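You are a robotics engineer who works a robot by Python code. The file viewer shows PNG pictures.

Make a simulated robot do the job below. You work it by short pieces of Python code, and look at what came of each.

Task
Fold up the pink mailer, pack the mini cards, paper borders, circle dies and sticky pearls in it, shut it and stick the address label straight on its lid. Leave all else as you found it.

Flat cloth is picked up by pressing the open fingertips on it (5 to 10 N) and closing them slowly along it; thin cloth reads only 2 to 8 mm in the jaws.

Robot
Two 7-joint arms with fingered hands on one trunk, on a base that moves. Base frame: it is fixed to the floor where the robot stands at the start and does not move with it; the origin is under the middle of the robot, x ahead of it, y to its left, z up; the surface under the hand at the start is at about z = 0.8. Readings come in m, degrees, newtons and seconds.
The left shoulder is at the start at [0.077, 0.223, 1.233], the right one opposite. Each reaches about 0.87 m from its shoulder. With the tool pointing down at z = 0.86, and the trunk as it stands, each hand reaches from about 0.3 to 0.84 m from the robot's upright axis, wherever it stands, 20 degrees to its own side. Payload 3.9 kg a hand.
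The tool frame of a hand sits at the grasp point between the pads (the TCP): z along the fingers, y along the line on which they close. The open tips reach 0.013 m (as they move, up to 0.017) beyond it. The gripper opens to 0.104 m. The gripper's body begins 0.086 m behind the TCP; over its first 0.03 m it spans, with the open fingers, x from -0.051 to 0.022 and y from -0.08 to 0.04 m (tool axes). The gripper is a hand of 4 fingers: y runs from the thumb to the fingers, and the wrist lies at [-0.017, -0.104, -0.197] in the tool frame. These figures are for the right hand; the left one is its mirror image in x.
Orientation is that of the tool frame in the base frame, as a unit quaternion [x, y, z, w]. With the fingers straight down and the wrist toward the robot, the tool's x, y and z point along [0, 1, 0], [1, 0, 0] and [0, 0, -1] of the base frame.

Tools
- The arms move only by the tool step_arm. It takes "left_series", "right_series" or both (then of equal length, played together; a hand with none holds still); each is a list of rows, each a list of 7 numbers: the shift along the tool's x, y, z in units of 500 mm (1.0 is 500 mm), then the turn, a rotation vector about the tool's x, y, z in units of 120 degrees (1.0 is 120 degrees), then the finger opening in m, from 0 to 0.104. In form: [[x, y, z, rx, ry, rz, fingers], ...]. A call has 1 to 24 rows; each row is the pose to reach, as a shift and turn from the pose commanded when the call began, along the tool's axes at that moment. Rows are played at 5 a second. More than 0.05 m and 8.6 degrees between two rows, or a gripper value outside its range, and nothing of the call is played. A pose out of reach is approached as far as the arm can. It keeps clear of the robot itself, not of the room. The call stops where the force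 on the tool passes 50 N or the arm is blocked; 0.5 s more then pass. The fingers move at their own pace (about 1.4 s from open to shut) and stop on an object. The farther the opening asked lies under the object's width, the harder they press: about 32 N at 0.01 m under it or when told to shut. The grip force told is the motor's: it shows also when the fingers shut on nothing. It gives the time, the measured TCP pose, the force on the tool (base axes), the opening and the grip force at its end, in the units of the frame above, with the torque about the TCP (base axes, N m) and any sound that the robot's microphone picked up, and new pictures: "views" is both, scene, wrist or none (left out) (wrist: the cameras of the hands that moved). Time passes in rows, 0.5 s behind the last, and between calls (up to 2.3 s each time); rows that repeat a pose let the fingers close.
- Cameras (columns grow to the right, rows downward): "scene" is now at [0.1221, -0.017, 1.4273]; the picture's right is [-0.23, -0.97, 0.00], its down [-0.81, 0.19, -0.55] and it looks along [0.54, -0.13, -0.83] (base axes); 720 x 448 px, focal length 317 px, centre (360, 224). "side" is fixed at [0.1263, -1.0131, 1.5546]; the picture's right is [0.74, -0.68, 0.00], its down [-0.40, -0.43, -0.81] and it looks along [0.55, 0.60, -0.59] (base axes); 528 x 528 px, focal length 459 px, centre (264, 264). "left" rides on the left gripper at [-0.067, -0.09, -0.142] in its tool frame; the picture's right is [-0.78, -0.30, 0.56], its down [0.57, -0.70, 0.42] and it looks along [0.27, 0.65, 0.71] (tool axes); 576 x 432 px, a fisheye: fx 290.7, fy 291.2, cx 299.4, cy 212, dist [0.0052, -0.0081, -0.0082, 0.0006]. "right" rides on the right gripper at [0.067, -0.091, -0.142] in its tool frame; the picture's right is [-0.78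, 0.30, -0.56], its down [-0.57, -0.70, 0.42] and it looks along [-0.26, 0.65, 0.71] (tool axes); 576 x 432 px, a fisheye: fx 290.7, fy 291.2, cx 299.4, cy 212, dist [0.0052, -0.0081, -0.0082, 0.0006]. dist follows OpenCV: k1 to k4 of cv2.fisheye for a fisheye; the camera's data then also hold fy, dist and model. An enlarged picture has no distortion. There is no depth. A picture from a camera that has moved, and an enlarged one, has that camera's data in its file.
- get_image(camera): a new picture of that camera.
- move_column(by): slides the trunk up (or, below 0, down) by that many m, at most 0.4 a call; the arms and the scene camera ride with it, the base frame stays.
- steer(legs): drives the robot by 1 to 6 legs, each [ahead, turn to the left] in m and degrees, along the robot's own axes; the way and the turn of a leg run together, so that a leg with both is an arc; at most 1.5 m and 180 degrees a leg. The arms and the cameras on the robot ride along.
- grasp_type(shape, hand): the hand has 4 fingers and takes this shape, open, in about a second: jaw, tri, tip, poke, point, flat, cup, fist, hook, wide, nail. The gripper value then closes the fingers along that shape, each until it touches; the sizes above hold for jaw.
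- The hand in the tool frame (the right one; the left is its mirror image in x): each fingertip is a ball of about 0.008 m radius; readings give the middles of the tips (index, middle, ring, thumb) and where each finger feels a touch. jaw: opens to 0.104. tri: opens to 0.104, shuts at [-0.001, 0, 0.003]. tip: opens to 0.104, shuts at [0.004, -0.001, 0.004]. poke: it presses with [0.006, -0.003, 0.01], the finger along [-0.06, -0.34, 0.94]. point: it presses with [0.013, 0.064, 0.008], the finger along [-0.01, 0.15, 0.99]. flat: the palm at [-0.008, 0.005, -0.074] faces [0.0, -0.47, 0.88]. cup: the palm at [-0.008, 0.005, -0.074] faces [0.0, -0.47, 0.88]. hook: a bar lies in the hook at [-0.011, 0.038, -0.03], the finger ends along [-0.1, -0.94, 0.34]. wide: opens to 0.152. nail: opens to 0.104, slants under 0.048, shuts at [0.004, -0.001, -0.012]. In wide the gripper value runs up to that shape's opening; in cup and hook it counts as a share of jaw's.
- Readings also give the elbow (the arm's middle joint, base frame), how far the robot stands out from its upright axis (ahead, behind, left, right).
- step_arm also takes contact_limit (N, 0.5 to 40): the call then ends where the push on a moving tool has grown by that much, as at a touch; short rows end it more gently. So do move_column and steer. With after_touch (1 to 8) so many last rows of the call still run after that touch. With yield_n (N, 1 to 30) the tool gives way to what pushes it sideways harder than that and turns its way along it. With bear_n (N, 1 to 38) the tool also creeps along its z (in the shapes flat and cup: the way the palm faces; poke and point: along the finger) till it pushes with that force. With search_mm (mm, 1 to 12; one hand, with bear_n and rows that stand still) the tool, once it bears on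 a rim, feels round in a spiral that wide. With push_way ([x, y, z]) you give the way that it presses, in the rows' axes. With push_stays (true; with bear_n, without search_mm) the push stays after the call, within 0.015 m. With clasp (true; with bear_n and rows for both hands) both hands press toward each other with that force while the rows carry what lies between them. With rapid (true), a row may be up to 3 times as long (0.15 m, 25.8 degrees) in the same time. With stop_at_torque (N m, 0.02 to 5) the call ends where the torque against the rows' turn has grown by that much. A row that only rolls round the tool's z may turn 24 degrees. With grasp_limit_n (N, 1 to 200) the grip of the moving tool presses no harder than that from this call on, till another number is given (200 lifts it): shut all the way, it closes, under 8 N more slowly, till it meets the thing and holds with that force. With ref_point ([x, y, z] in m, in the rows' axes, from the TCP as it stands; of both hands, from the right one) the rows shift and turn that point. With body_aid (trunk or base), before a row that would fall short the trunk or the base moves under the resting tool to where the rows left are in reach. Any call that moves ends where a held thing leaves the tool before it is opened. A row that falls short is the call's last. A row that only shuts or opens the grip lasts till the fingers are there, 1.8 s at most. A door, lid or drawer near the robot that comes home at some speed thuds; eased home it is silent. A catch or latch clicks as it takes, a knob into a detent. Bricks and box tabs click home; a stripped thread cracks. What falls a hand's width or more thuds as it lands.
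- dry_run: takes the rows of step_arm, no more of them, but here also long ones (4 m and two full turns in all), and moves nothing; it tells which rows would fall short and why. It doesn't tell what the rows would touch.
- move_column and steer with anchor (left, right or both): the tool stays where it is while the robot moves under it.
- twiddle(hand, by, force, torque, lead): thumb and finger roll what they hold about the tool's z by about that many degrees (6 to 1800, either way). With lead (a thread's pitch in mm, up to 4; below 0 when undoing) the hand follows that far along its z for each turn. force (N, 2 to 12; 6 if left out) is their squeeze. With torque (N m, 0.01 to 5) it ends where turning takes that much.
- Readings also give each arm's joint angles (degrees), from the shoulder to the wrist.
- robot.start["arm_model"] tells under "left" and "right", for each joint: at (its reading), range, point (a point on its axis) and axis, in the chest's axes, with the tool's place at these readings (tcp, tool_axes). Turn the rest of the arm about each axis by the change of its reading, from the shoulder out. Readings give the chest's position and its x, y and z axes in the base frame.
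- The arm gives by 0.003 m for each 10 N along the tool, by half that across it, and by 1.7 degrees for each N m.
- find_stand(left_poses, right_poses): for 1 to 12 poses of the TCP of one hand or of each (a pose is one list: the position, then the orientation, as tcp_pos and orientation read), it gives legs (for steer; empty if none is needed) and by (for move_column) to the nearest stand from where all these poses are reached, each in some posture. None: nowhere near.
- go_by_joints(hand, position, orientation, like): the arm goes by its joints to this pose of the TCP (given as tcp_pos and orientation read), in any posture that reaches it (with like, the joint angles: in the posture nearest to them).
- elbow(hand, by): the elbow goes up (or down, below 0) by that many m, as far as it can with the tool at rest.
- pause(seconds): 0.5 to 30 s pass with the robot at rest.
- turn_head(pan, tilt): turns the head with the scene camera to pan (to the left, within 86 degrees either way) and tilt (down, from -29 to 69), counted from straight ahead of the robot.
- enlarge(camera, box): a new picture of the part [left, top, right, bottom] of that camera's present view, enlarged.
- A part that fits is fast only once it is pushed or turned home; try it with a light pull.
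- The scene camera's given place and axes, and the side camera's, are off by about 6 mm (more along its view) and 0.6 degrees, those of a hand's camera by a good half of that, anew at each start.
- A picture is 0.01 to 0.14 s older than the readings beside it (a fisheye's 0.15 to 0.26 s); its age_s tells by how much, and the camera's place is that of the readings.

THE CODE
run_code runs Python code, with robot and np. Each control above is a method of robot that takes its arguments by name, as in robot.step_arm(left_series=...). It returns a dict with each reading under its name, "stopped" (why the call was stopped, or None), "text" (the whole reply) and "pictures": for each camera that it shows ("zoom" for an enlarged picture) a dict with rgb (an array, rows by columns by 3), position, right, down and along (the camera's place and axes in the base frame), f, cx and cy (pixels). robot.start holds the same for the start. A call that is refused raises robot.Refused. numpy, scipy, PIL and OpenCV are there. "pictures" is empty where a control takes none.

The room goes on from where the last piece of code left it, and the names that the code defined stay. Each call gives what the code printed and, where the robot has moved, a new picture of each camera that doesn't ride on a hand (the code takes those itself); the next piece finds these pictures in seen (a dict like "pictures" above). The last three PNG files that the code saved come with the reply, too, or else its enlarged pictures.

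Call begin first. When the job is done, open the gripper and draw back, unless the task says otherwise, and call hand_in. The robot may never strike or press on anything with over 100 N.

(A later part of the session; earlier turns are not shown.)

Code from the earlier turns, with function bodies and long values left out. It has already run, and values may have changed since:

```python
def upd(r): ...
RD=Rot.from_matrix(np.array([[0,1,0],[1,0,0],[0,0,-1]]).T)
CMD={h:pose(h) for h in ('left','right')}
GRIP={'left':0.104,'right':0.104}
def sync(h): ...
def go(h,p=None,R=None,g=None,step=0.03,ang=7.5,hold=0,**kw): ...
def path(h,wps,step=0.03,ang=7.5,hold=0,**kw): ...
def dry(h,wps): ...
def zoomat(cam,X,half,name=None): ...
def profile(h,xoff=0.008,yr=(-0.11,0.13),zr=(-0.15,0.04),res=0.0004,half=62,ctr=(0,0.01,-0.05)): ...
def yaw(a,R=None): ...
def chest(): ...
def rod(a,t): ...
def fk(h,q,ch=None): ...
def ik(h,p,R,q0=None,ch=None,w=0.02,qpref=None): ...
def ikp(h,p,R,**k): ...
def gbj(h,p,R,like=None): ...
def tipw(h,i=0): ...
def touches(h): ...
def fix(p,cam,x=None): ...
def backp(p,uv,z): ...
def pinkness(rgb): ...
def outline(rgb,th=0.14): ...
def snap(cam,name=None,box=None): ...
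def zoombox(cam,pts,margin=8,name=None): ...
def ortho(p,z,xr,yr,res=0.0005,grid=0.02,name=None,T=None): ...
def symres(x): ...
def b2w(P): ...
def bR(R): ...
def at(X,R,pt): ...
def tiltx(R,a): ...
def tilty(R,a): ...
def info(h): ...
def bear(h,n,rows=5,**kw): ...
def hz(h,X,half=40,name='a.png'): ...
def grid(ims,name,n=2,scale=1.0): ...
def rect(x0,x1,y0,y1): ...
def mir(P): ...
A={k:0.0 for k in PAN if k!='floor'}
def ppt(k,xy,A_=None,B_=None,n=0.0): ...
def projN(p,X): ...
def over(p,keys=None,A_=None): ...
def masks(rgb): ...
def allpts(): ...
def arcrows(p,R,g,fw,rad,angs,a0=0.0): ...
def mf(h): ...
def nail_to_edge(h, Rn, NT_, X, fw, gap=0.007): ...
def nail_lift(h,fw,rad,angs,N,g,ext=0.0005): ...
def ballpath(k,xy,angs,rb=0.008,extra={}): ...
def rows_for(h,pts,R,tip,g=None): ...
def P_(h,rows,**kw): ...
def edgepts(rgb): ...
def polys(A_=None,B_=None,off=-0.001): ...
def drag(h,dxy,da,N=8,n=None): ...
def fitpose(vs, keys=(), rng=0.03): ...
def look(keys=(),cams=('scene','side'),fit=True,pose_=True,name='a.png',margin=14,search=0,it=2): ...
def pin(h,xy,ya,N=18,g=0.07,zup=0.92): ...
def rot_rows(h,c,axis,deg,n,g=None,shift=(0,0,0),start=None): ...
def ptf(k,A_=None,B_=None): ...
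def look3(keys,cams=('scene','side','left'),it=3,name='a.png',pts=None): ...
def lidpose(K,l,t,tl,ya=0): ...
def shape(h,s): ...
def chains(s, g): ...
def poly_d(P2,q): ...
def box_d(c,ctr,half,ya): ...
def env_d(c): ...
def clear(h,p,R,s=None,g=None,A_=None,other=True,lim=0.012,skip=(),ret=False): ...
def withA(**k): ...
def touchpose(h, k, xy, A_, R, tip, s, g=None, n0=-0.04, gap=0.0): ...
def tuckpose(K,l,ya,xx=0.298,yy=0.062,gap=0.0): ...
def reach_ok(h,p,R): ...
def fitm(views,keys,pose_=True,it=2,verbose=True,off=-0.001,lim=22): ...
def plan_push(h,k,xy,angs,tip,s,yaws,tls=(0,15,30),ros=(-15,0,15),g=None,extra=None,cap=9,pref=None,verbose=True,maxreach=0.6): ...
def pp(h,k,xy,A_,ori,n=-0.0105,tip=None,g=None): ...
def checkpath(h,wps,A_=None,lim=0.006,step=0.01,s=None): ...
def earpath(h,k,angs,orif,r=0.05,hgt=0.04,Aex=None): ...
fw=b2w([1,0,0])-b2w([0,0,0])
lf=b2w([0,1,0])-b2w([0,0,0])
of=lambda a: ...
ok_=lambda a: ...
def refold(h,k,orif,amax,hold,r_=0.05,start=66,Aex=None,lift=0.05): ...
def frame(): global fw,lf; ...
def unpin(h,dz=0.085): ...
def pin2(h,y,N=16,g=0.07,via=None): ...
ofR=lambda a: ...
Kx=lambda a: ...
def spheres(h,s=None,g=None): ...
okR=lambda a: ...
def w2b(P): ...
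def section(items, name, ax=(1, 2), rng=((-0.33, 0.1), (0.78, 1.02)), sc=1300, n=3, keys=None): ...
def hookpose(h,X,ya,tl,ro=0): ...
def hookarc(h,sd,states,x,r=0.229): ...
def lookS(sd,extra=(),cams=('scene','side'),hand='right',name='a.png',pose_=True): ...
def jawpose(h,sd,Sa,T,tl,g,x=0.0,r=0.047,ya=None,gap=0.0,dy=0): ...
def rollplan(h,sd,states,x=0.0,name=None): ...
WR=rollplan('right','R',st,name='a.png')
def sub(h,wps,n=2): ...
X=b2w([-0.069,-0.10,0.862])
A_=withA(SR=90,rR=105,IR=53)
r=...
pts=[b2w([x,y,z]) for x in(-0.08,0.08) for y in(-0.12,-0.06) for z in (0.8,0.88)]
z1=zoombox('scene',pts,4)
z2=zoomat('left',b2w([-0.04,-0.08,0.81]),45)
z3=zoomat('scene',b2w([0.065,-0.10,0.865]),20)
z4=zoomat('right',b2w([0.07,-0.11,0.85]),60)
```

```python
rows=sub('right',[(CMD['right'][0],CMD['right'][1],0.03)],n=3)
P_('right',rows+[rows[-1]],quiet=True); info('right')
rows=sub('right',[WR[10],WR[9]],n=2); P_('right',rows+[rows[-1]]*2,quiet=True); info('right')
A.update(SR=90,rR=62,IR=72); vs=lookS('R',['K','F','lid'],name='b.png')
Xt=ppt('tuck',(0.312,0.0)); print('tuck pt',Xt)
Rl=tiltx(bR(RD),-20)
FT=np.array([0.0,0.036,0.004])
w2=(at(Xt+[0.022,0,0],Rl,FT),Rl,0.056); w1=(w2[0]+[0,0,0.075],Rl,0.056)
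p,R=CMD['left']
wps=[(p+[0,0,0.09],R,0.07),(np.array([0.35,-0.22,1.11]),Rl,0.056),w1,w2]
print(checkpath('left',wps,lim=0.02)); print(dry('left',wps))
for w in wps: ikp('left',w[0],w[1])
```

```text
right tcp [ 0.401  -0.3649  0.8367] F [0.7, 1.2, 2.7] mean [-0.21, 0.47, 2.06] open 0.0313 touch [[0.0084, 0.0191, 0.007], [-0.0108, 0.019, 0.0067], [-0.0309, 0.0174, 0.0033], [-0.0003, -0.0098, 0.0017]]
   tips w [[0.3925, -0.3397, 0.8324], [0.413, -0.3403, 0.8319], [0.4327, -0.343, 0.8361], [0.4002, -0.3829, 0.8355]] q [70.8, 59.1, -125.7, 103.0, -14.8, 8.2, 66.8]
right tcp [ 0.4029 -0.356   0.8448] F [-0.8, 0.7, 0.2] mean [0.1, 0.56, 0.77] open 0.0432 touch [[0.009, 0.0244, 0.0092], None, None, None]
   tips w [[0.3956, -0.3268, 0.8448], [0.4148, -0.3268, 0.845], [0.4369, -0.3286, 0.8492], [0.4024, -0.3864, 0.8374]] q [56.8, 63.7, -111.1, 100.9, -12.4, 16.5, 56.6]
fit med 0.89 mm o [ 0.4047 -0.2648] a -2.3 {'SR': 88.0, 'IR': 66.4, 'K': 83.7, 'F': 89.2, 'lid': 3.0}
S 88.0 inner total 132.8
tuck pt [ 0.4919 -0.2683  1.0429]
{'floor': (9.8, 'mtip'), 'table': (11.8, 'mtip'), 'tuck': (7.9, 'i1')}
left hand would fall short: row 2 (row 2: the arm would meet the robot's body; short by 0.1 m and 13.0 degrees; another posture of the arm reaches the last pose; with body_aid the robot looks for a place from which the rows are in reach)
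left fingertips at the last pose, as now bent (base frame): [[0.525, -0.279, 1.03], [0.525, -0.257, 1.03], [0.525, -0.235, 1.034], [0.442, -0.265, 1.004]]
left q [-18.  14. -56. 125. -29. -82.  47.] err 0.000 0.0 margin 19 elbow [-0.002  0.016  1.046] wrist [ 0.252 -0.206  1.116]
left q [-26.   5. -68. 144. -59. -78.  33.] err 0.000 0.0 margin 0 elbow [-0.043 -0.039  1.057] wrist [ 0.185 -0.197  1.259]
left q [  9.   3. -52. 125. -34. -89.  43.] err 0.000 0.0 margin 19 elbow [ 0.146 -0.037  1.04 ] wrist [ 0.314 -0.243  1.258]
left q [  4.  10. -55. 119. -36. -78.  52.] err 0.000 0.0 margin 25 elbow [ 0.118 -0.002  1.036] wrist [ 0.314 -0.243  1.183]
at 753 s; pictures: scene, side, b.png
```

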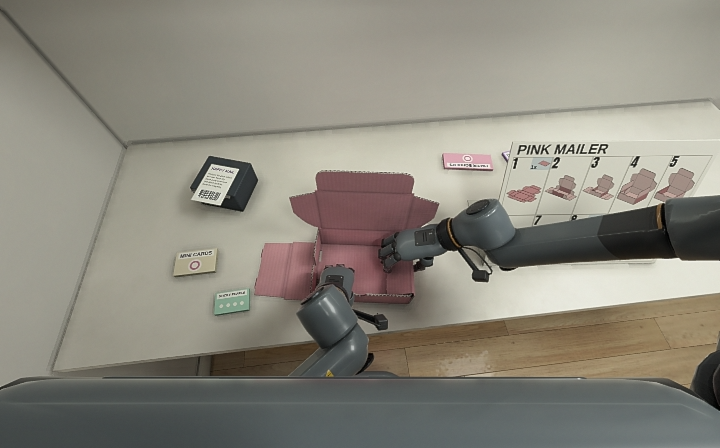

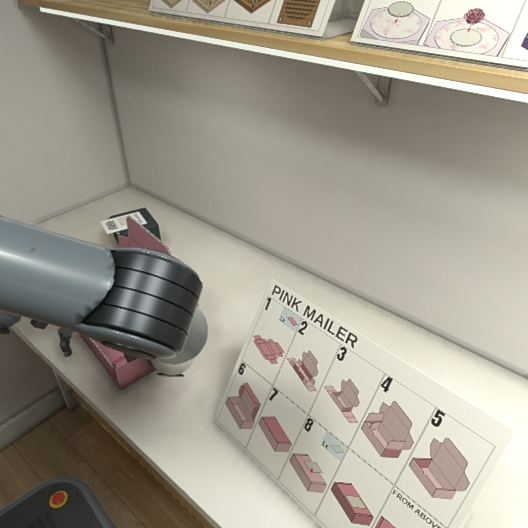

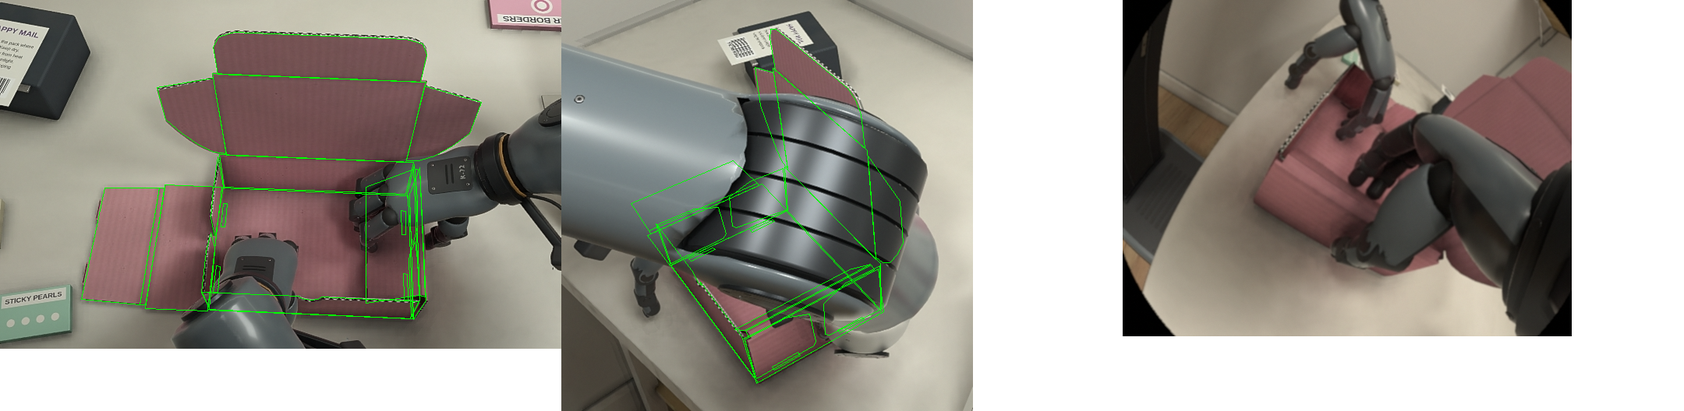

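```python
vs=look3(['K','lid','F','eKL','eFL','tuck','dL'],name='b.png')
for ya in (-90,-75):
  for ro in (15,25,35):
    for tl in (0,-15):
        R=tilty(tiltx(bR(yaw(ya)),tl),ro)
        X=ppt('eKL',(0.0715+0.036,0.105+0.048),n=-0.00125)
        A2=withA(K=91)
        c=clear('left',X,R,'jaw',0.03,lim=0.03); c2=clear('left',X,R,'jaw',0.03,A_=A2,lim=0.03)
        q,e,a,pts=ik('left',X,R)
        print(ya,ro,tl,R.apply([0,0,-1]).round(2),{k:v for k,v in c2.items() if k in('lid','dL','K','hand','tuck','disp','floor')},q.round(),round(e,3))
```

```text
fit med 0.99 mm o [ 0.4041 -0.2641] a -2.5 {'K': 81.8, 'lid': 5.4, 'F': 89.3, 'eKL': 89.3, 'eFL': 90.7, 'tuck': 2.7, 'dL': 0.1}
fit med 0.99 mm o [ 0.4041 -0.2641] a -2.5 {'K': 81.8, 'lid': 5.4, 'F': 89.3, 'eKL': 89.3, 'eFL': 90.7, 'tuck': 2.7, 'dL': 0.1}
-90 15 0 [-0.26  0.01  0.97] {'floor': (28.4, 'itip'), 'K': (3.0, 'rtip'), 'lid': (5.0, 'r2'), 'dL': (10.1, 'palm')} [ 14.  51. -53. 115.  56. -43. -48.] 0.0
-90 15 -15 [-0.25  0.26  0.93] {'K': (2.9, 'rtip'), 'lid': (4.2, 'r2'), 'dL': (9.3, 'r2')} [ 17.  58. -55. 111.  91. -29. -73.] 0.0
-90 25 0 [-0.42  0.02  0.91] {'floor': (27.3, 'itip'), 'K': (4.8, 'rtip'), 'lid': (7.3, 'r2'), 'dL': (12.9, 'rtip')} [ 12.  55. -59. 118.  40. -31. -41.] 0.0
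-90 25 -15 [-0.41  0.25  0.88] {'K': (4.7, 'rtip'), 'lid': (5.2, 'rtip'), 'dL': (8.1, 'rtip')} [ 31.  65. -85. 112.  37.   3. -23.] 0.0
-90 35 0 [-0.57  0.02  0.82] {'floor': (26.3, 'itip'), 'K': (7.5, 'rtip'), 'lid': (8.0, 'rtip'), 'dL': (12.8, 'rtip')} [ 16.  59. -71. 114.   4. -17. -12.] 0.0
-90 35 -15 [-0.56  0.24  0.79] {'K': (7.4, 'rtip'), 'lid': (7.2, 'rtip'), 'dL': (8.8, 'rtip')} [  3.  54. -54.  99. -42.  14.  32.] 0.0
-75 15 0 [-0.25 -0.06  0.97] {'floor': (28.4, 'itip'), 'K': (-2.3, 'r2'), 'lid': (-2.1, 'r2'), 'dL': (5.9, 'r2')} [  9.  50. -54. 117.  35. -40. -24.] 0.0
-75 15 -15 [-0.31  0.19  0.93] {'K': (-1.2, 'rtip'), 'lid': (-1.3, 'r2'), 'dL': (1.2, 'r2')} [ 16.  61. -66. 115.  43. -12. -21.] 0.0
-75 25 0 [-0.41 -0.09  0.91] {'floor': (27.3, 'itip'), 'K': (-0.1, 'rtip'), 'lid': (1.2, 'r2'), 'dL': (5.5, 'r2')} [  8.  52. -60. 117.  14. -33. -12.] 0.0
-75 25 -15 [-0.46  0.14  0.88] {'K': (0.9, 'rtip'), 'lid': (1.6, 'rtip'), 'dL': (2.3, 'r2')} [  3.  55. -58. 113.  14. -10. -10.] 0.0
-75 35 0 [-0.56 -0.12  0.82] {'floor': (26.3, 'itip'), 'K': (2.5, 'rtip'), 'lid': (3.3, 'rtip'), 'dL': (5.2, 'rtip')} [  4.  51. -62. 114. -10. -28.  -1.] 0.0
-75 35 -15 [-0.61  0.08  0.79] {'K': (3.8, 'rtip'), 'lid': (3.7, 'rtip'), 'dL': (3.7, 'rtip')} [ -5.  48. -52. 105. -33.  -4.  22.] 0.0
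at 753 s; pictures: b.png
```

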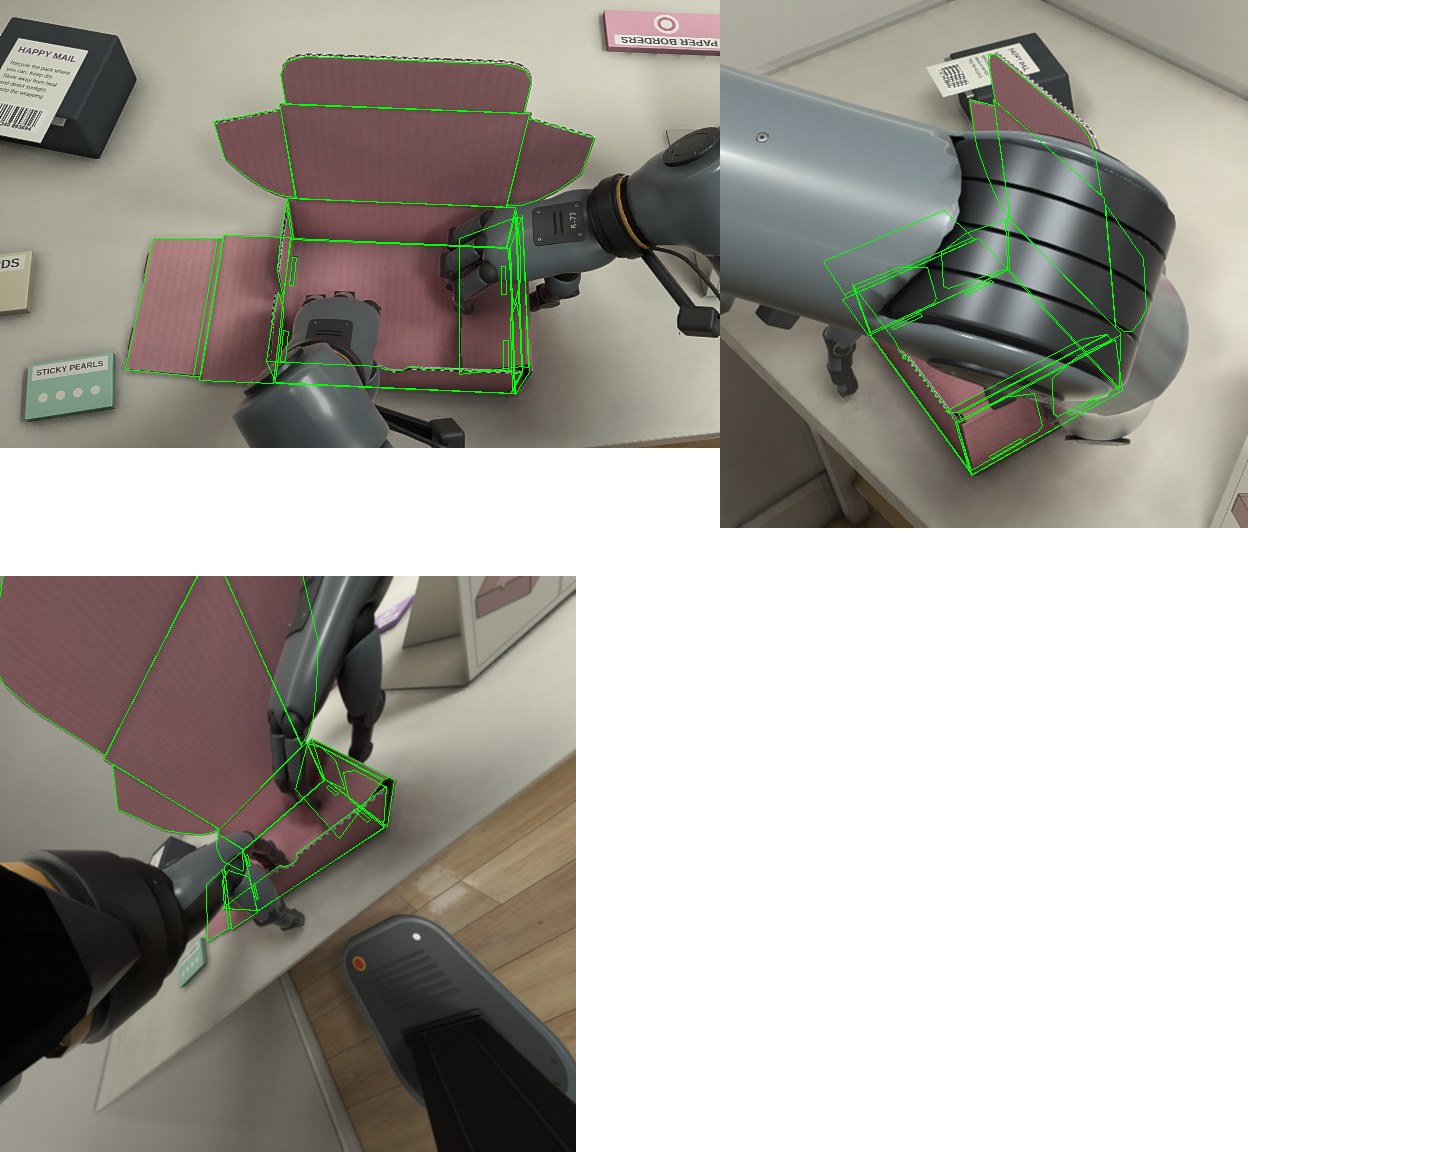

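```python
unpin('left',dz=0.10)
vs=look(['K','lid','SR','IR'],name=None)
Re=tilty(bR(yaw(-90)),25)
Xe=ppt('eKL',(0.0715+0.036,0.105+0.049),n=-0.00125); print(w2b(Xe))
wps=[(b2w([-0.05,0.085,0.925]),tilty(bR(yaw(-50)),12),0.045),(Xe+Re.apply([0,0,-0.06]),Re,0.036),(Xe,Re,0.036)]
print(checkpath('left',wps,lim=0.012)); print(dry('left',wps))
path('left',wps[:2],step=0.02,hold=1); info('left')
vs=look(['K','lid','eKL'],name=None)
Xe=ppt('eKL',(0.0715+0.036,0.105+0.049),n=-0.00125); print(w2b(Xe))
go('left',Xe,step=0.008,contact_limit=3,hold=1); info('left')
grid([over(zoombox('scene',allpts(),14)),over(zoombox('left',[b2w([x,y,z]) for x in(-0.08,0.08) for y in(-0.12,0.12) for z in (0.8,0.88)],4))],'a.png')
```

```text
fit med 0.84 mm o [ 0.4049 -0.2649] a -2.2 {'K': 82.5, 'lid': 4.4, 'SR': 86.9, 'IR': 65.8}
[0.0276 0.1069 0.8451]
{}
every row is in reach
left fingertips at the last pose, as now bent (base frame): [[0.424, -0.201, 0.825], [0.445, -0.202, 0.833], [0.463, -0.202, 0.846], [0.438, -0.114, 0.83]]
t 758.8 stopped: None
  left p [0.411, -0.1582, 0.8892] q [0.98, -0.018, 0.198, 0.005] F [-0.6, 0.2, 0.4] open 0.0353 grip 0.0
left tcp [ 0.411  -0.1582  0.8892] F [-0.6, 0.2, 0.4] mean None open 0.0353 touch None
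   tips w [[0.404, -0.184, 0.882], [0.4215, -0.1847, 0.8901], [0.4397, -0.1858, 0.9016], [0.4131, -0.1308, 0.8855]] q [13.3, 63.3, -61.0, 128.4, 37.5, -32.9, -32.1]
fit med 0.85 mm o [ 0.405  -0.2645] a -2.4 {'K': 82.8, 'lid': 4.0, 'eKL': 89.3}
[0.0274 0.1069 0.8449]
t 761.6 stopped: None
  left p [0.4338, -0.1571, 0.8322] q [0.98, -0.018, 0.199, 0.005] F [-0.1, 0.1, -0.5] open 0.0353 grip 0.0
left tcp [ 0.4338 -0.1571  0.8322] F [-0.1, 0.1, -0.5] mean None open 0.0353 touch None
   tips w [[0.4268, -0.1829, 0.825], [0.4443, -0.1836, 0.8331], [0.4624, -0.1847, 0.8446], [0.4359, -0.1297, 0.8285]] q [16.5, 56.7, -64.9, 115.9, 40.3, -27.9, -37.3]
at 762 s; pictures: scene, side, a.png
```

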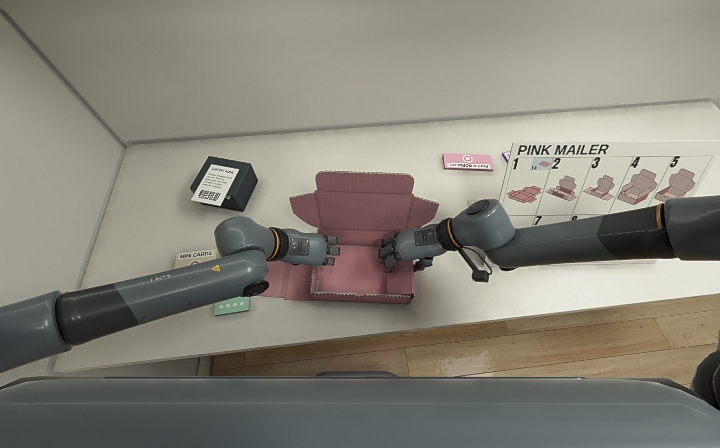

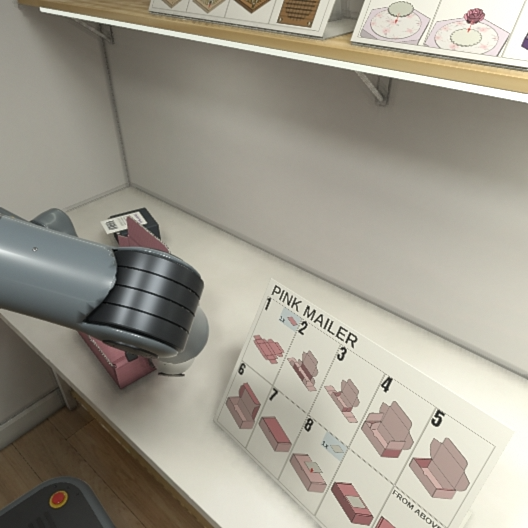

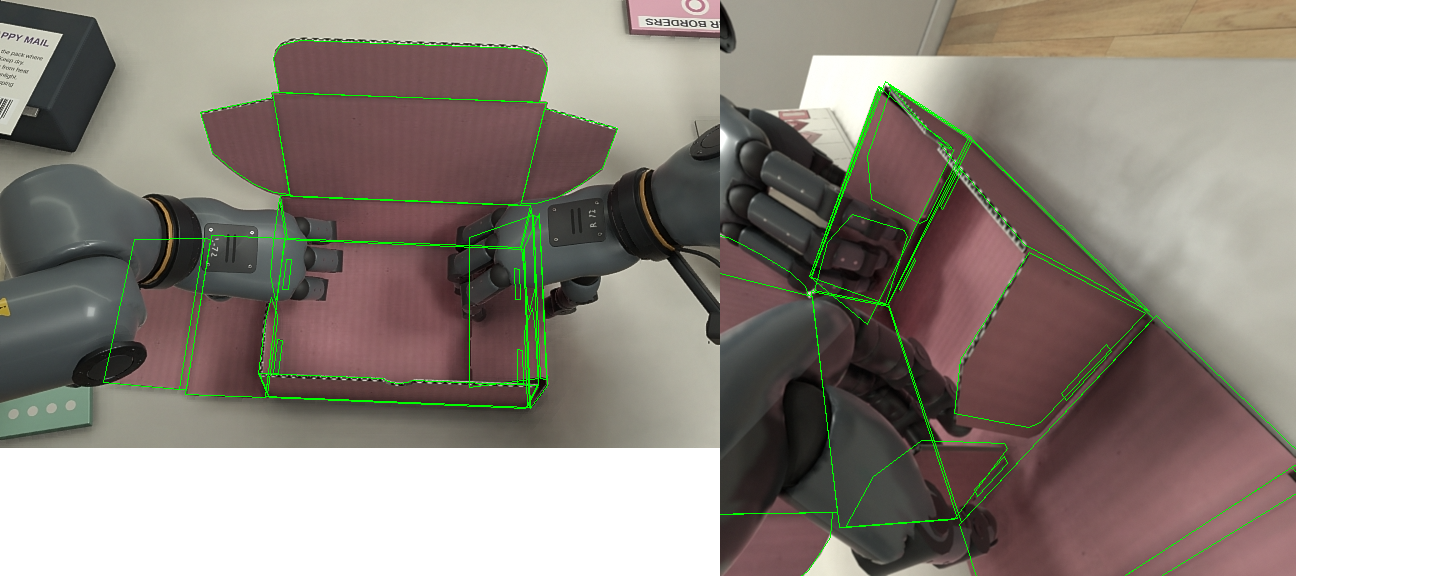

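```python
def unpin(h,dz=0.085):
    p,R=CMD[h]; go(h,p+[0,0,0.022],step=0.008,quiet=True,hold=1); sync(h); go(h,p+[0,0,dz],step=0.02,quiet=True,hold=1); sync(h)
sync('left'); go('left',Xe,Re,step=0.006,hold=1,quiet=True); info('left')
# right hand a little forward, clear of the lid
frame(); p,R=CMD['right']; go('right',p-fw*0.010,step=0.004,quiet=True); info('right')
go('left',g=0.012,hold=2,quiet=True); go('left',g=0.0,hold=4,grasp_limit_n=20); info('left')
vs=look(['K','lid','SR','IR'],name=None)
c=b2w([0.0715,0.105,0.802]); frame()
rows=rot_rows('left',c,lf,-(89-A['K']),6)
P_('left',rows+[rows[-1]]*2,contact_limit=12); info('left'); info('right')
A['K']=88
vs=look(['K','lid','SR','IR'],it=3)
```

```text
left tcp [ 0.4374 -0.1592  0.8462] F [0.2, 0.3, 1.2] mean None open 0.0353 touch None
   tips w [[0.4307, -0.1849, 0.8386], [0.4479, -0.1857, 0.8474], [0.4656, -0.1868, 0.8596], [0.4396, -0.1317, 0.8427]] q [15.0, 57.0, -63.4, 117.8, 36.4, -28.6, -35.9]
right tcp [ 0.3926 -0.3558  0.8432] F [0.2, 0.7, -0.1] mean None open 0.0429 touch [[0.0087, 0.0232, 0.0077], None, None, None]
   tips w [[0.3844, -0.3259, 0.8434], [0.4047, -0.3274, 0.8436], [0.4266, -0.3284, 0.8475], [0.3922, -0.3856, 0.8361]] q [55.9, 64.7, -111.1, 102.8, -13.0, 15.1, 56.1]
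t 768.2 stopped: None
  left p [0.4373, -0.1588, 0.8456] q [0.976, -0.019, 0.217, 0.002] F [-0.1, -0.9, 0.1] open 0.0005 grip 19.6
left tcp [ 0.4373 -0.1588  0.8456] F [-0.1, -0.9, 0.1] mean [-0.4, -0.57, 0.0] open 0.0005 touch [[-0.0063, 0.0009, 0.0037], [0.0107, 0.0013, 0.0033], [0.0304, 0.0008, 0.0003], [0.0007, -0.0013, 0.0021]]
   tips w [[0.4323, -0.1644, 0.8398], [0.4484, -0.1661, 0.8479], [0.4647, -0.1668, 0.8582], [0.4382, -0.1513, 0.8437]] q [15.0, 56.9, -63.5, 117.8, 36.5, -28.6, -36.0]
fit med 0.81 mm o [ 0.4036 -0.2631] a -2.5 {'K': 82.6, 'lid': 4.3, 'SR': 84.7, 'IR': 66.9}
t 770.0 stopped: None
  left p [0.4328, -0.1578, 0.8409] q [0.963, -0.02, 0.27, 0.006] F [-0.8, -0.1, 1.0] open 0.0005 grip 19.8
left tcp [ 0.4328 -0.1578  0.8409] F [-0.8, -0.1, 1.0] mean [-0.64, -0.1, 0.57] open 0.0005 touch [[-0.0073, 0.0009, 0.0043], [0.0112, 0.0006, 0.0031], [0.0309, 0.0005, -0.0002], [-0.0004, -0.0018, 0.0019]]
   tips w [[0.4284, -0.1634, 0.8346], [0.4436, -0.1652, 0.8445], [0.4586, -0.1658, 0.8565], [0.4339, -0.1503, 0.839]] q [8.0, 54.9, -60.8, 117.1, 25.6, -24.8, -36.0]
right tcp [ 0.3927 -0.3556  0.8436] F [0.2, -0.2, 0.6] mean [-0.22, 0.23, 0.63] open 0.042 touch [None, [-0.0131, 0.0256, 0.0108], None, None]
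   tips w [[0.3845, -0.3257, 0.8438], [0.4053, -0.3265, 0.8432], [0.4267, -0.3282, 0.8479], [0.3923, -0.3854, 0.8365]] q [55.9, 64.7, -111.1, 102.8, -13.0, 15.1, 56.2]
fit med 0.73 mm o [ 0.4038 -0.2623] a -2.4 {'K': 89.0, 'lid': 4.0, 'SR': 84.6, 'IR': 67.9}
at 770 s; pictures: scene, side, a.png
```

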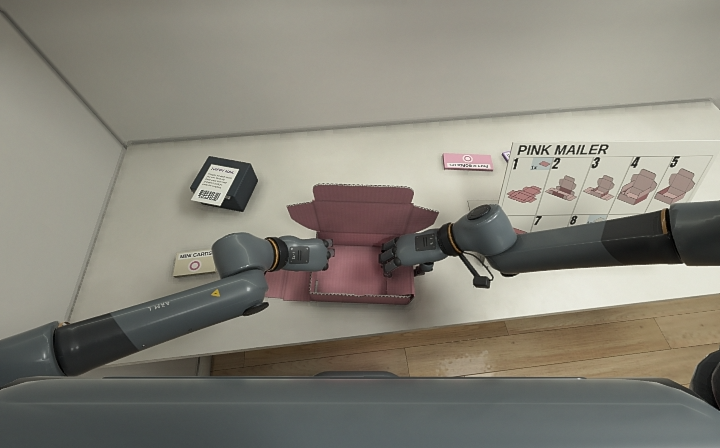

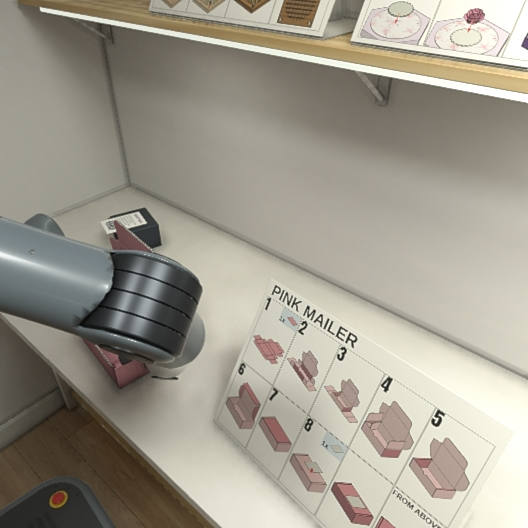

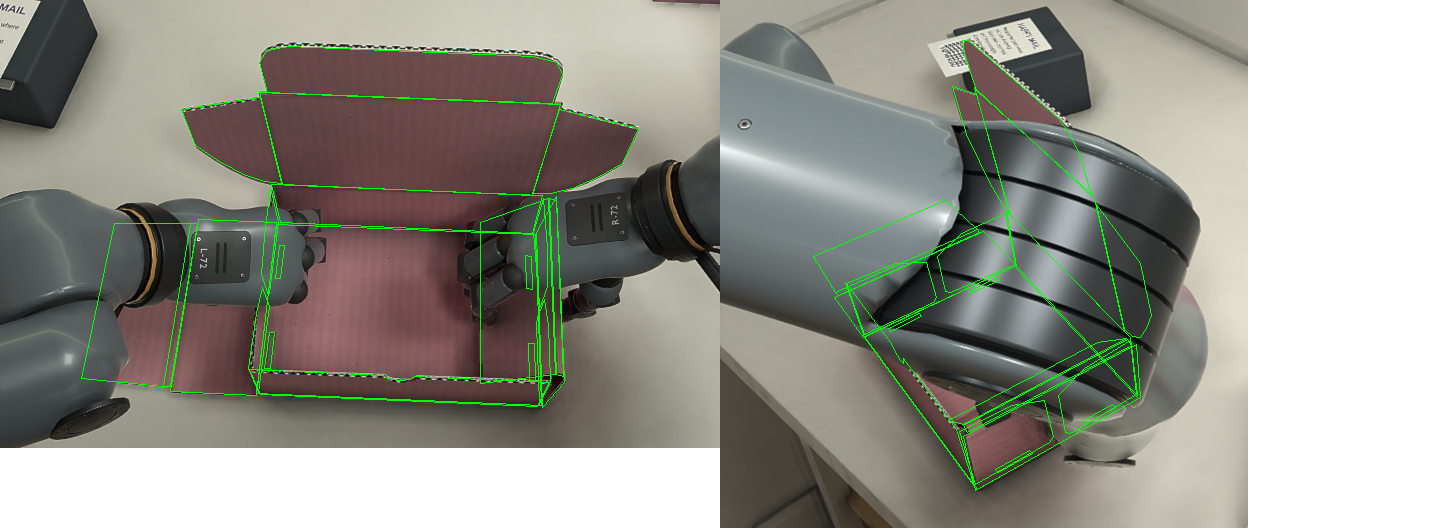

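```python
c=b2w([0.0715,0.105,0.802]); frame()
rows=rot_rows('left',c,lf,-1.0,2,shift=(0,0,-0.0005)); P_('left',rows+[rows[-1]],quiet=True); info('left')
vs=look(['K','lid','SR','IR','pitch'],it=3,name=None); A['pitch']=0
sync('right')
W2=[jawpose('right','R',*s_,x=-0.010)[0] for s_ in [(91,148,-3,None),(91,160,0,None),(91,170,0,None)]]
W2.append((b2w([-0.010,-0.1045,0.828]),W2[-1][1],0.008))
W2=[(w[0]+[0,0,0.003],w[1],w[2]) for w in W2]
rows=sub('right',W2[:1]); r=P_('right',rows+[rows[-1]]*2,grasp_limit_n=25); info('right')
rows=sub('right',W2[1:2]); r=P_('right',rows+[rows[-1]]*2); info('right'); info('left')
A.update(SR=90,rR=80,IR=80); vs=lookS('R',['K','F'])
```

```text
left tcp [ 0.4326 -0.1591  0.8398] F [0.0, -0.8, 1.2] mean None open 0.0005 touch [[-0.0067, 0.0012, 0.0034], [0.0111, 0.0015, 0.0033], [0.0306, 0.001, 0.0002], [0.0002, -0.0027, 0.0015]]
   tips w [[0.4283, -0.1647, 0.8335], [0.4433, -0.1665, 0.8436], [0.4581, -0.1671, 0.8558], [0.4337, -0.1516, 0.838]] q [6.8, 54.4, -60.4, 116.8, 23.7, -24.2, -36.2]
fit med 0.67 mm o [ 0.4036 -0.2624] a -2.4 {'K': 90.6, 'lid': 3.6, 'SR': 84.0, 'IR': 67.6, 'pitch': 0.1}
t 772.1 stopped: None
  right p [0.3888, -0.3547, 0.8428] q [0.02, 0.999, 0.027, 0.002] F [-0.6, -1.4, 0.5] open 0.03 grip 3.6
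right tcp [ 0.3888 -0.3547  0.8428] F [-0.6, -1.4, 0.5] mean [-0.2, -1.11, -0.33] open 0.03 touch [[0.0092, 0.015, 0.0061], None, None, [-0.0001, -0.0125, 0.0019]]
   tips w [[0.3802, -0.3325, 0.8409], [0.4011, -0.3334, 0.8409], [0.4202, -0.3363, 0.8438], [0.3884, -0.3738, 0.8399]] q [62.9, 63.0, -118.2, 104.9, -14.9, 10.0, 61.5]
t 773.5 stopped: None
  right p [0.3899, -0.3572, 0.838] q [0.019, 1.0, 0.0, 0.003] F [-0.4, 0.8, 0.9] open 0.0244 grip 0.0
right tcp [ 0.3899 -0.3572  0.838 ] F [-0.4, 0.8, 0.9] mean [0.04, 0.79, 0.82] open 0.0244 touch [[0.009, 0.0142, 0.0075], [-0.0113, 0.015, 0.0075], None, None]
   tips w [[0.382, -0.3358, 0.8339], [0.4014, -0.3367, 0.8341], [0.4221, -0.3363, 0.8372], [0.3892, -0.3792, 0.8347]] q [66.9, 60.9, -122.6, 104.7, -15.2, 7.6, 64.3]
left tcp [ 0.4331 -0.1585  0.8388] F [-0.3, 0.5, 0.3] mean [0.01, -0.16, 0.31] open 0.0003 touch [[-0.0081, 0.0017, 0.0036], [0.0102, 0.0012, 0.0026], [0.0308, -0.0002, -0.0006], [-0.0007, -0.002, 0.0025]]
   tips w [[0.4288, -0.1641, 0.8324], [0.4435, -0.1649, 0.8421], [0.4573, -0.1657, 0.8559], [0.433, -0.1509, 0.836]] q [6.8, 54.3, -60.4, 116.7, 23.7, -24.1, -36.2]
fit med 0.66 mm o [ 0.4044 -0.2601] a -2.8 {'SR': 94.7, 'IR': 78.1, 'K': 91.7, 'F': 88.2}
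S 94.7 inner total 156.2
at 773 s; pictures: scene, side, a.png
```

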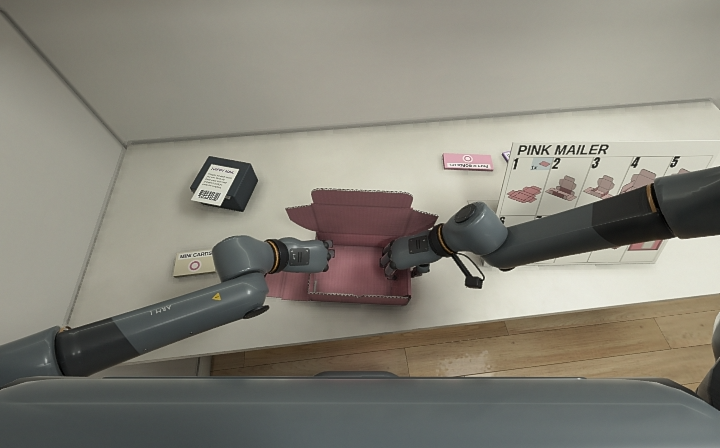

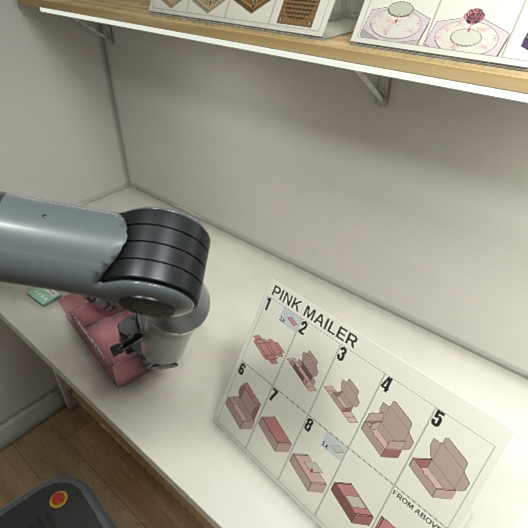

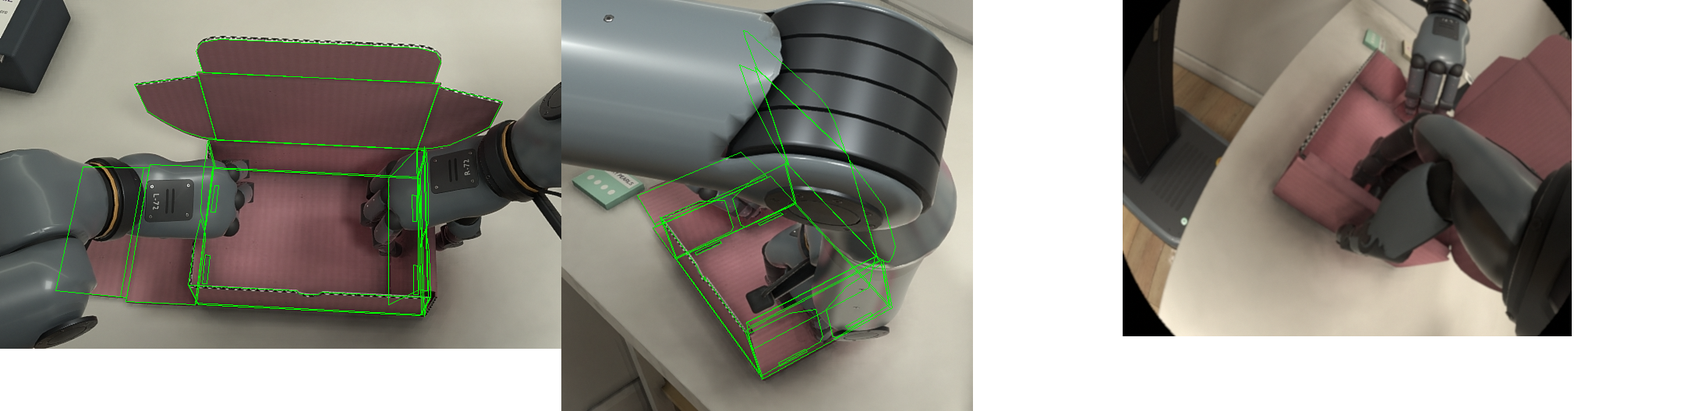

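```python
def sounds(r): return [l for l in r['text'].split('\n') if any(k in l.lower() for k in('sound','click','heard','microph','thud','crack'))]
R=CMD['right'][1]
W3=[(b2w([-0.012,-0.1015,0.834]),R,0.016),(b2w([-0.012,-0.105,0.833]),R,0.008)]
rows=sub('right',W3); r=P_('right',rows+[rows[-1]]*3); info('right'); info('left'); print(sounds(r), r['right_grip_force'])
A.update(SR=90,rR=89,IR=89); vs=lookS('R',['K','F'])
```

```text
t 775.3 stopped: None
  right p [0.3881, -0.3642, 0.8328] q [0.019, 1.0, 0.0, 0.003] F [0.0, 1.2, 1.2] open 0.0118 grip 13.2
right tcp [ 0.3881 -0.3642  0.8328] F [0.0, 1.2, 1.2] mean [0.11, 0.33, 0.57] open 0.0118 touch [[0.0077, 0.0072, 0.0034], [-0.0112, 0.0073, 0.0031], [-0.0296, 0.005, -0.0003], [-0.0002, -0.0017, 0.0011]]
   tips w [[0.3794, -0.352, 0.8296], [0.4001, -0.3511, 0.8295], [0.4198, -0.3526, 0.8328], [0.3871, -0.372, 0.8317]] q [65.8, 61.5, -122.1, 104.3, -15.4, 8.1, 63.4]
left tcp [ 0.431  -0.1587  0.838 ] F [-0.1, -0.2, -0.5] mean [-0.3, 0.11, 0.14] open 0.0004 touch [[-0.0081, 0.0023, 0.0039], [0.0103, 0.0002, 0.0029], [0.0286, -0.0008, -0.0013], [-0.001, -0.0014, 0.0025]]
   tips w [[0.4267, -0.1643, 0.8317], [0.4414, -0.1651, 0.8413], [0.4564, -0.1648, 0.8551], [0.4321, -0.1517, 0.836]] q [6.7, 54.4, -60.3, 116.7, 23.7, -24.0, -36.2]
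[] 13.2
fit med 0.57 mm o [ 0.4032 -0.2576] a -3.2 {'SR': 90.9, 'IR': 82.3, 'K': 91.7, 'F': 88.3}
S 90.9 inner total 164.8
at 775 s; pictures: scene, side, a.png
```

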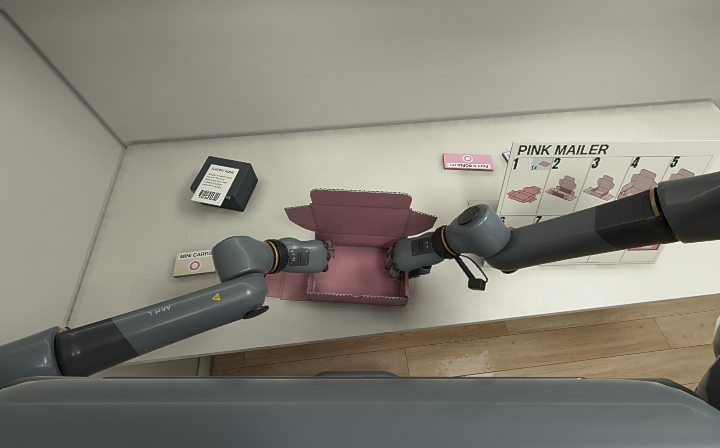

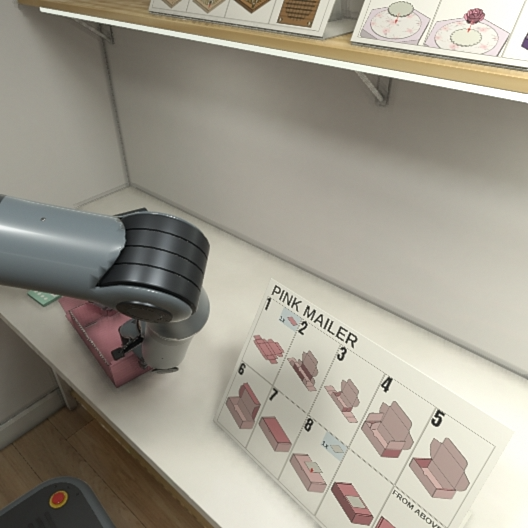

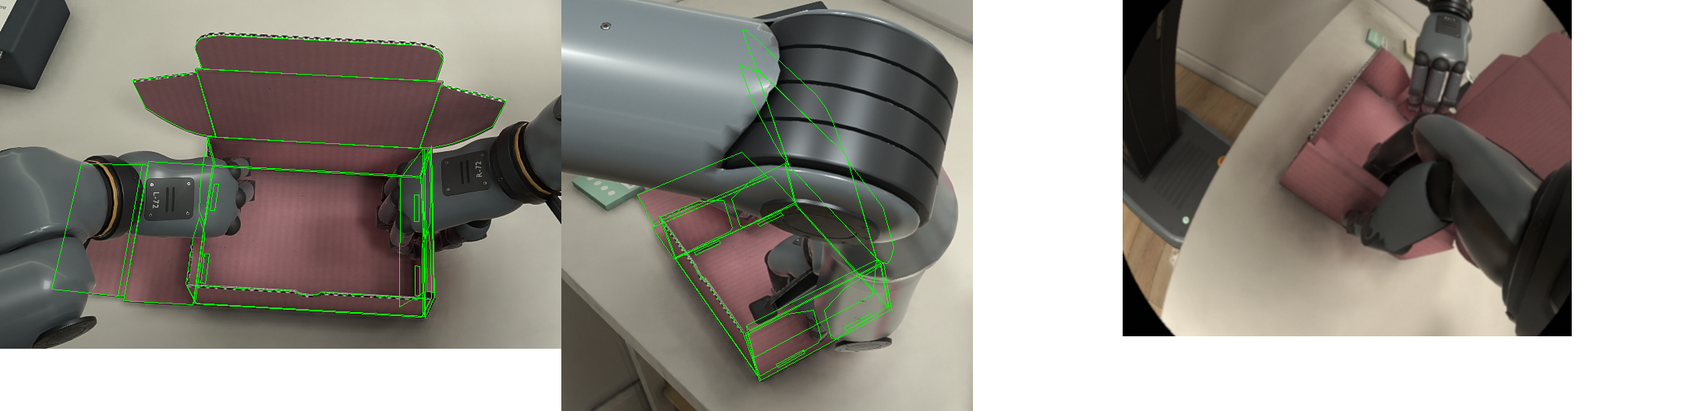

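```python
X=b2w([-0.04,-0.10,0.81])
z1=zoomat('scene',X,18)
r=go('right',g=0.0,hold=5,grasp_limit_n=32); info('right'); print(sounds(r), r['right_grip_force'],r['right_fingertips'])
z2=zoomat('scene',X,18); z3=zoomat('left',X,30); z4=zoomat('right',b2w([-0.069,-0.10,0.862]),36)
grid([z['rgb'] for z in (z1,z2,z3,z4)],'a.png')
```

```text
t 776.6 stopped: None
  right p [0.3879, -0.3642, 0.833] q [0.019, 1.0, 0.0, 0.002] F [0.3, 0.3, 1.6] open 0.0081 grip 31.4
right tcp [ 0.3879 -0.3642  0.833 ] F [0.3, 0.3, 1.6] mean [-0.16, 0.55, 1.54] open 0.0081 touch [[0.0082, 0.0072, 0.0035], [-0.011, 0.0072, 0.0028], [-0.0301, 0.006, -0.0017], [-0.0002, -0.0022, 0.0007]]
   tips w [[0.3792, -0.352, 0.8299], [0.3992, -0.3526, 0.8301], [0.4189, -0.3539, 0.8346], [0.3878, -0.3711, 0.8319]] q [65.7, 61.6, -122.0, 104.3, -15.4, 8.2, 63.3]
[] 31.4 [[0.0092, 0.0119, 0.0031], [-0.0108, 0.012, 0.0029], [-0.0306, 0.0115, -0.0015], [-0.0002, -0.0069, 0.0011]]
at 777 s; pictures: scene, side, a.png
```

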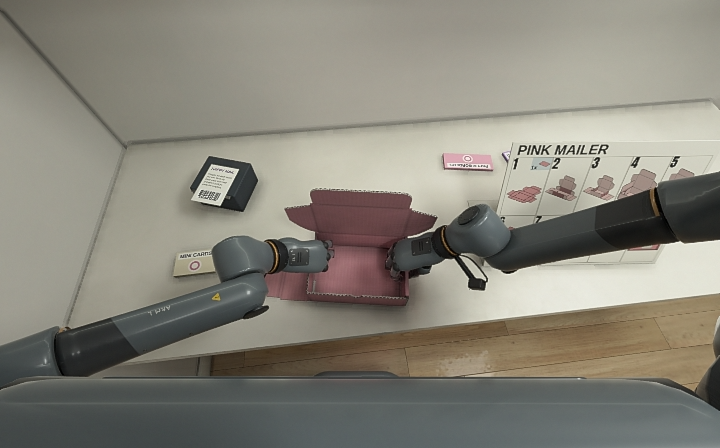

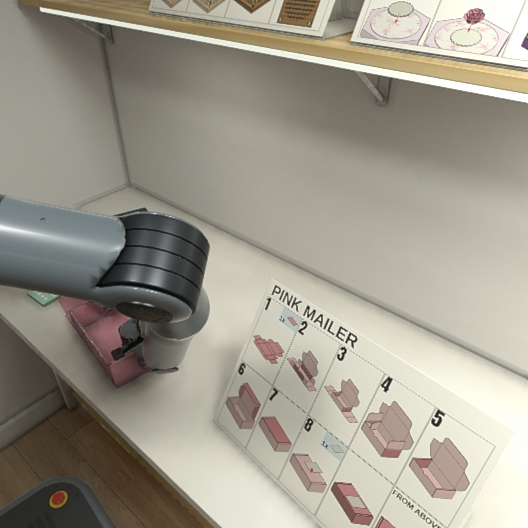

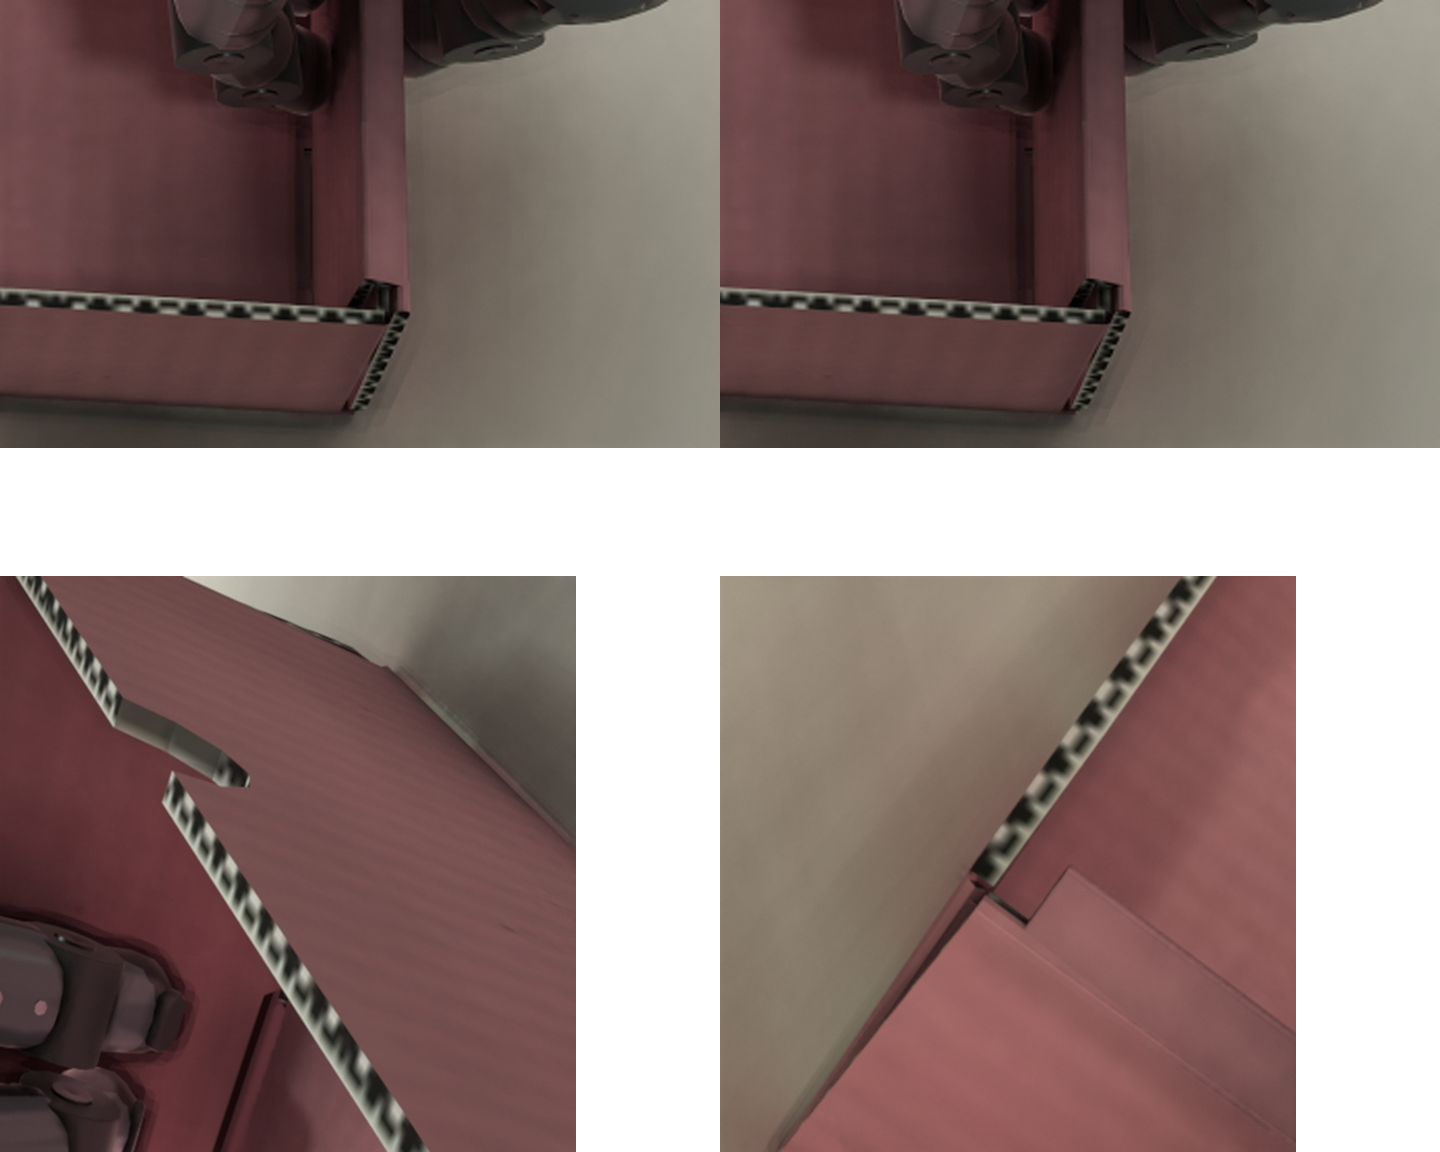

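```python
print(r['text'][-400:]); print([k for k in r.keys()])
r=go('right',g=0.024,hold=4); info('right'); print(sounds(r))
z2=zoomat('scene',X,18); z3=zoomat('left',X,30)
grid([z['rgb'] for z in (z2,z3)],'a.png')
```

```text
5.4, 8.2, 63.3]
right_elbow: [0.2948, -0.6773, 1.2883]
right joints allow a turn about the tool's z of: [160.0, -230.0]
trunk travel left (down, up): [-0.776, 0.164]
robot x, y, heading: [0.0105, -0.2485, -0.0]
stands out: [0.457, 0.235, 0.517, 0.507]
chest position: [0.0109, -0.2505, 1.3237]
chest axes: [[1.0, -0.0002, 0.0], [0.0002, 1.0, -0.0001], [0.0, 0.0001, 1.0]]
head pan, tilt: [-0.1, 60.1]
['stopped', 'text', 'clock', 'left_tcp_pos', 'left_orientation', 'left_contact_force', 'left_mean force', 'left_wrist_torque', 'left_opening', 'left_grip_force', 'left_shape', 'left_fingertips', 'left_touch', 'left_joint angles', 'left_elbow', 'right_tcp_pos', 'right_orientation', 'right_contact_force', 'right_mean force', 'right_wrist_torque', 'right_opening', 'right_grip_force', 'right_shape', 'right_fingertips', 'right_touch', 'right_joint angles', 'right_elbow', "right joints allow a turn about the tool's z of", 'trunk travel left (down, up)', 'robot x, y, heading', 'stands out', 'chest position', 'chest axes', 'head pan, tilt', 'pictures']
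t 778.6 stopped: None
  right p [0.3882, -0.3642, 0.8324] q [0.019, 1.0, 0.0, 0.003] F [0.6, 1.8, 0.2] open 0.0246 grip 0.1
right tcp [ 0.3882 -0.3642  0.8324] F [0.6, 1.8, 0.2] mean [0.08, 1.13, 0.99] open 0.0246 touch [[0.0093, 0.0143, 0.0069], [-0.0114, 0.0125, 0.005], None, None]
   tips w [[0.3801, -0.3441, 0.8282], [0.3994, -0.3438, 0.8282], [0.4202, -0.3452, 0.8318], [0.3889, -0.3843, 0.8299]] q [65.6, 61.5, -122.0, 104.3, -15.4, 8.0, 63.3]
[]
at 779 s; pictures: scene, side, a.png
```

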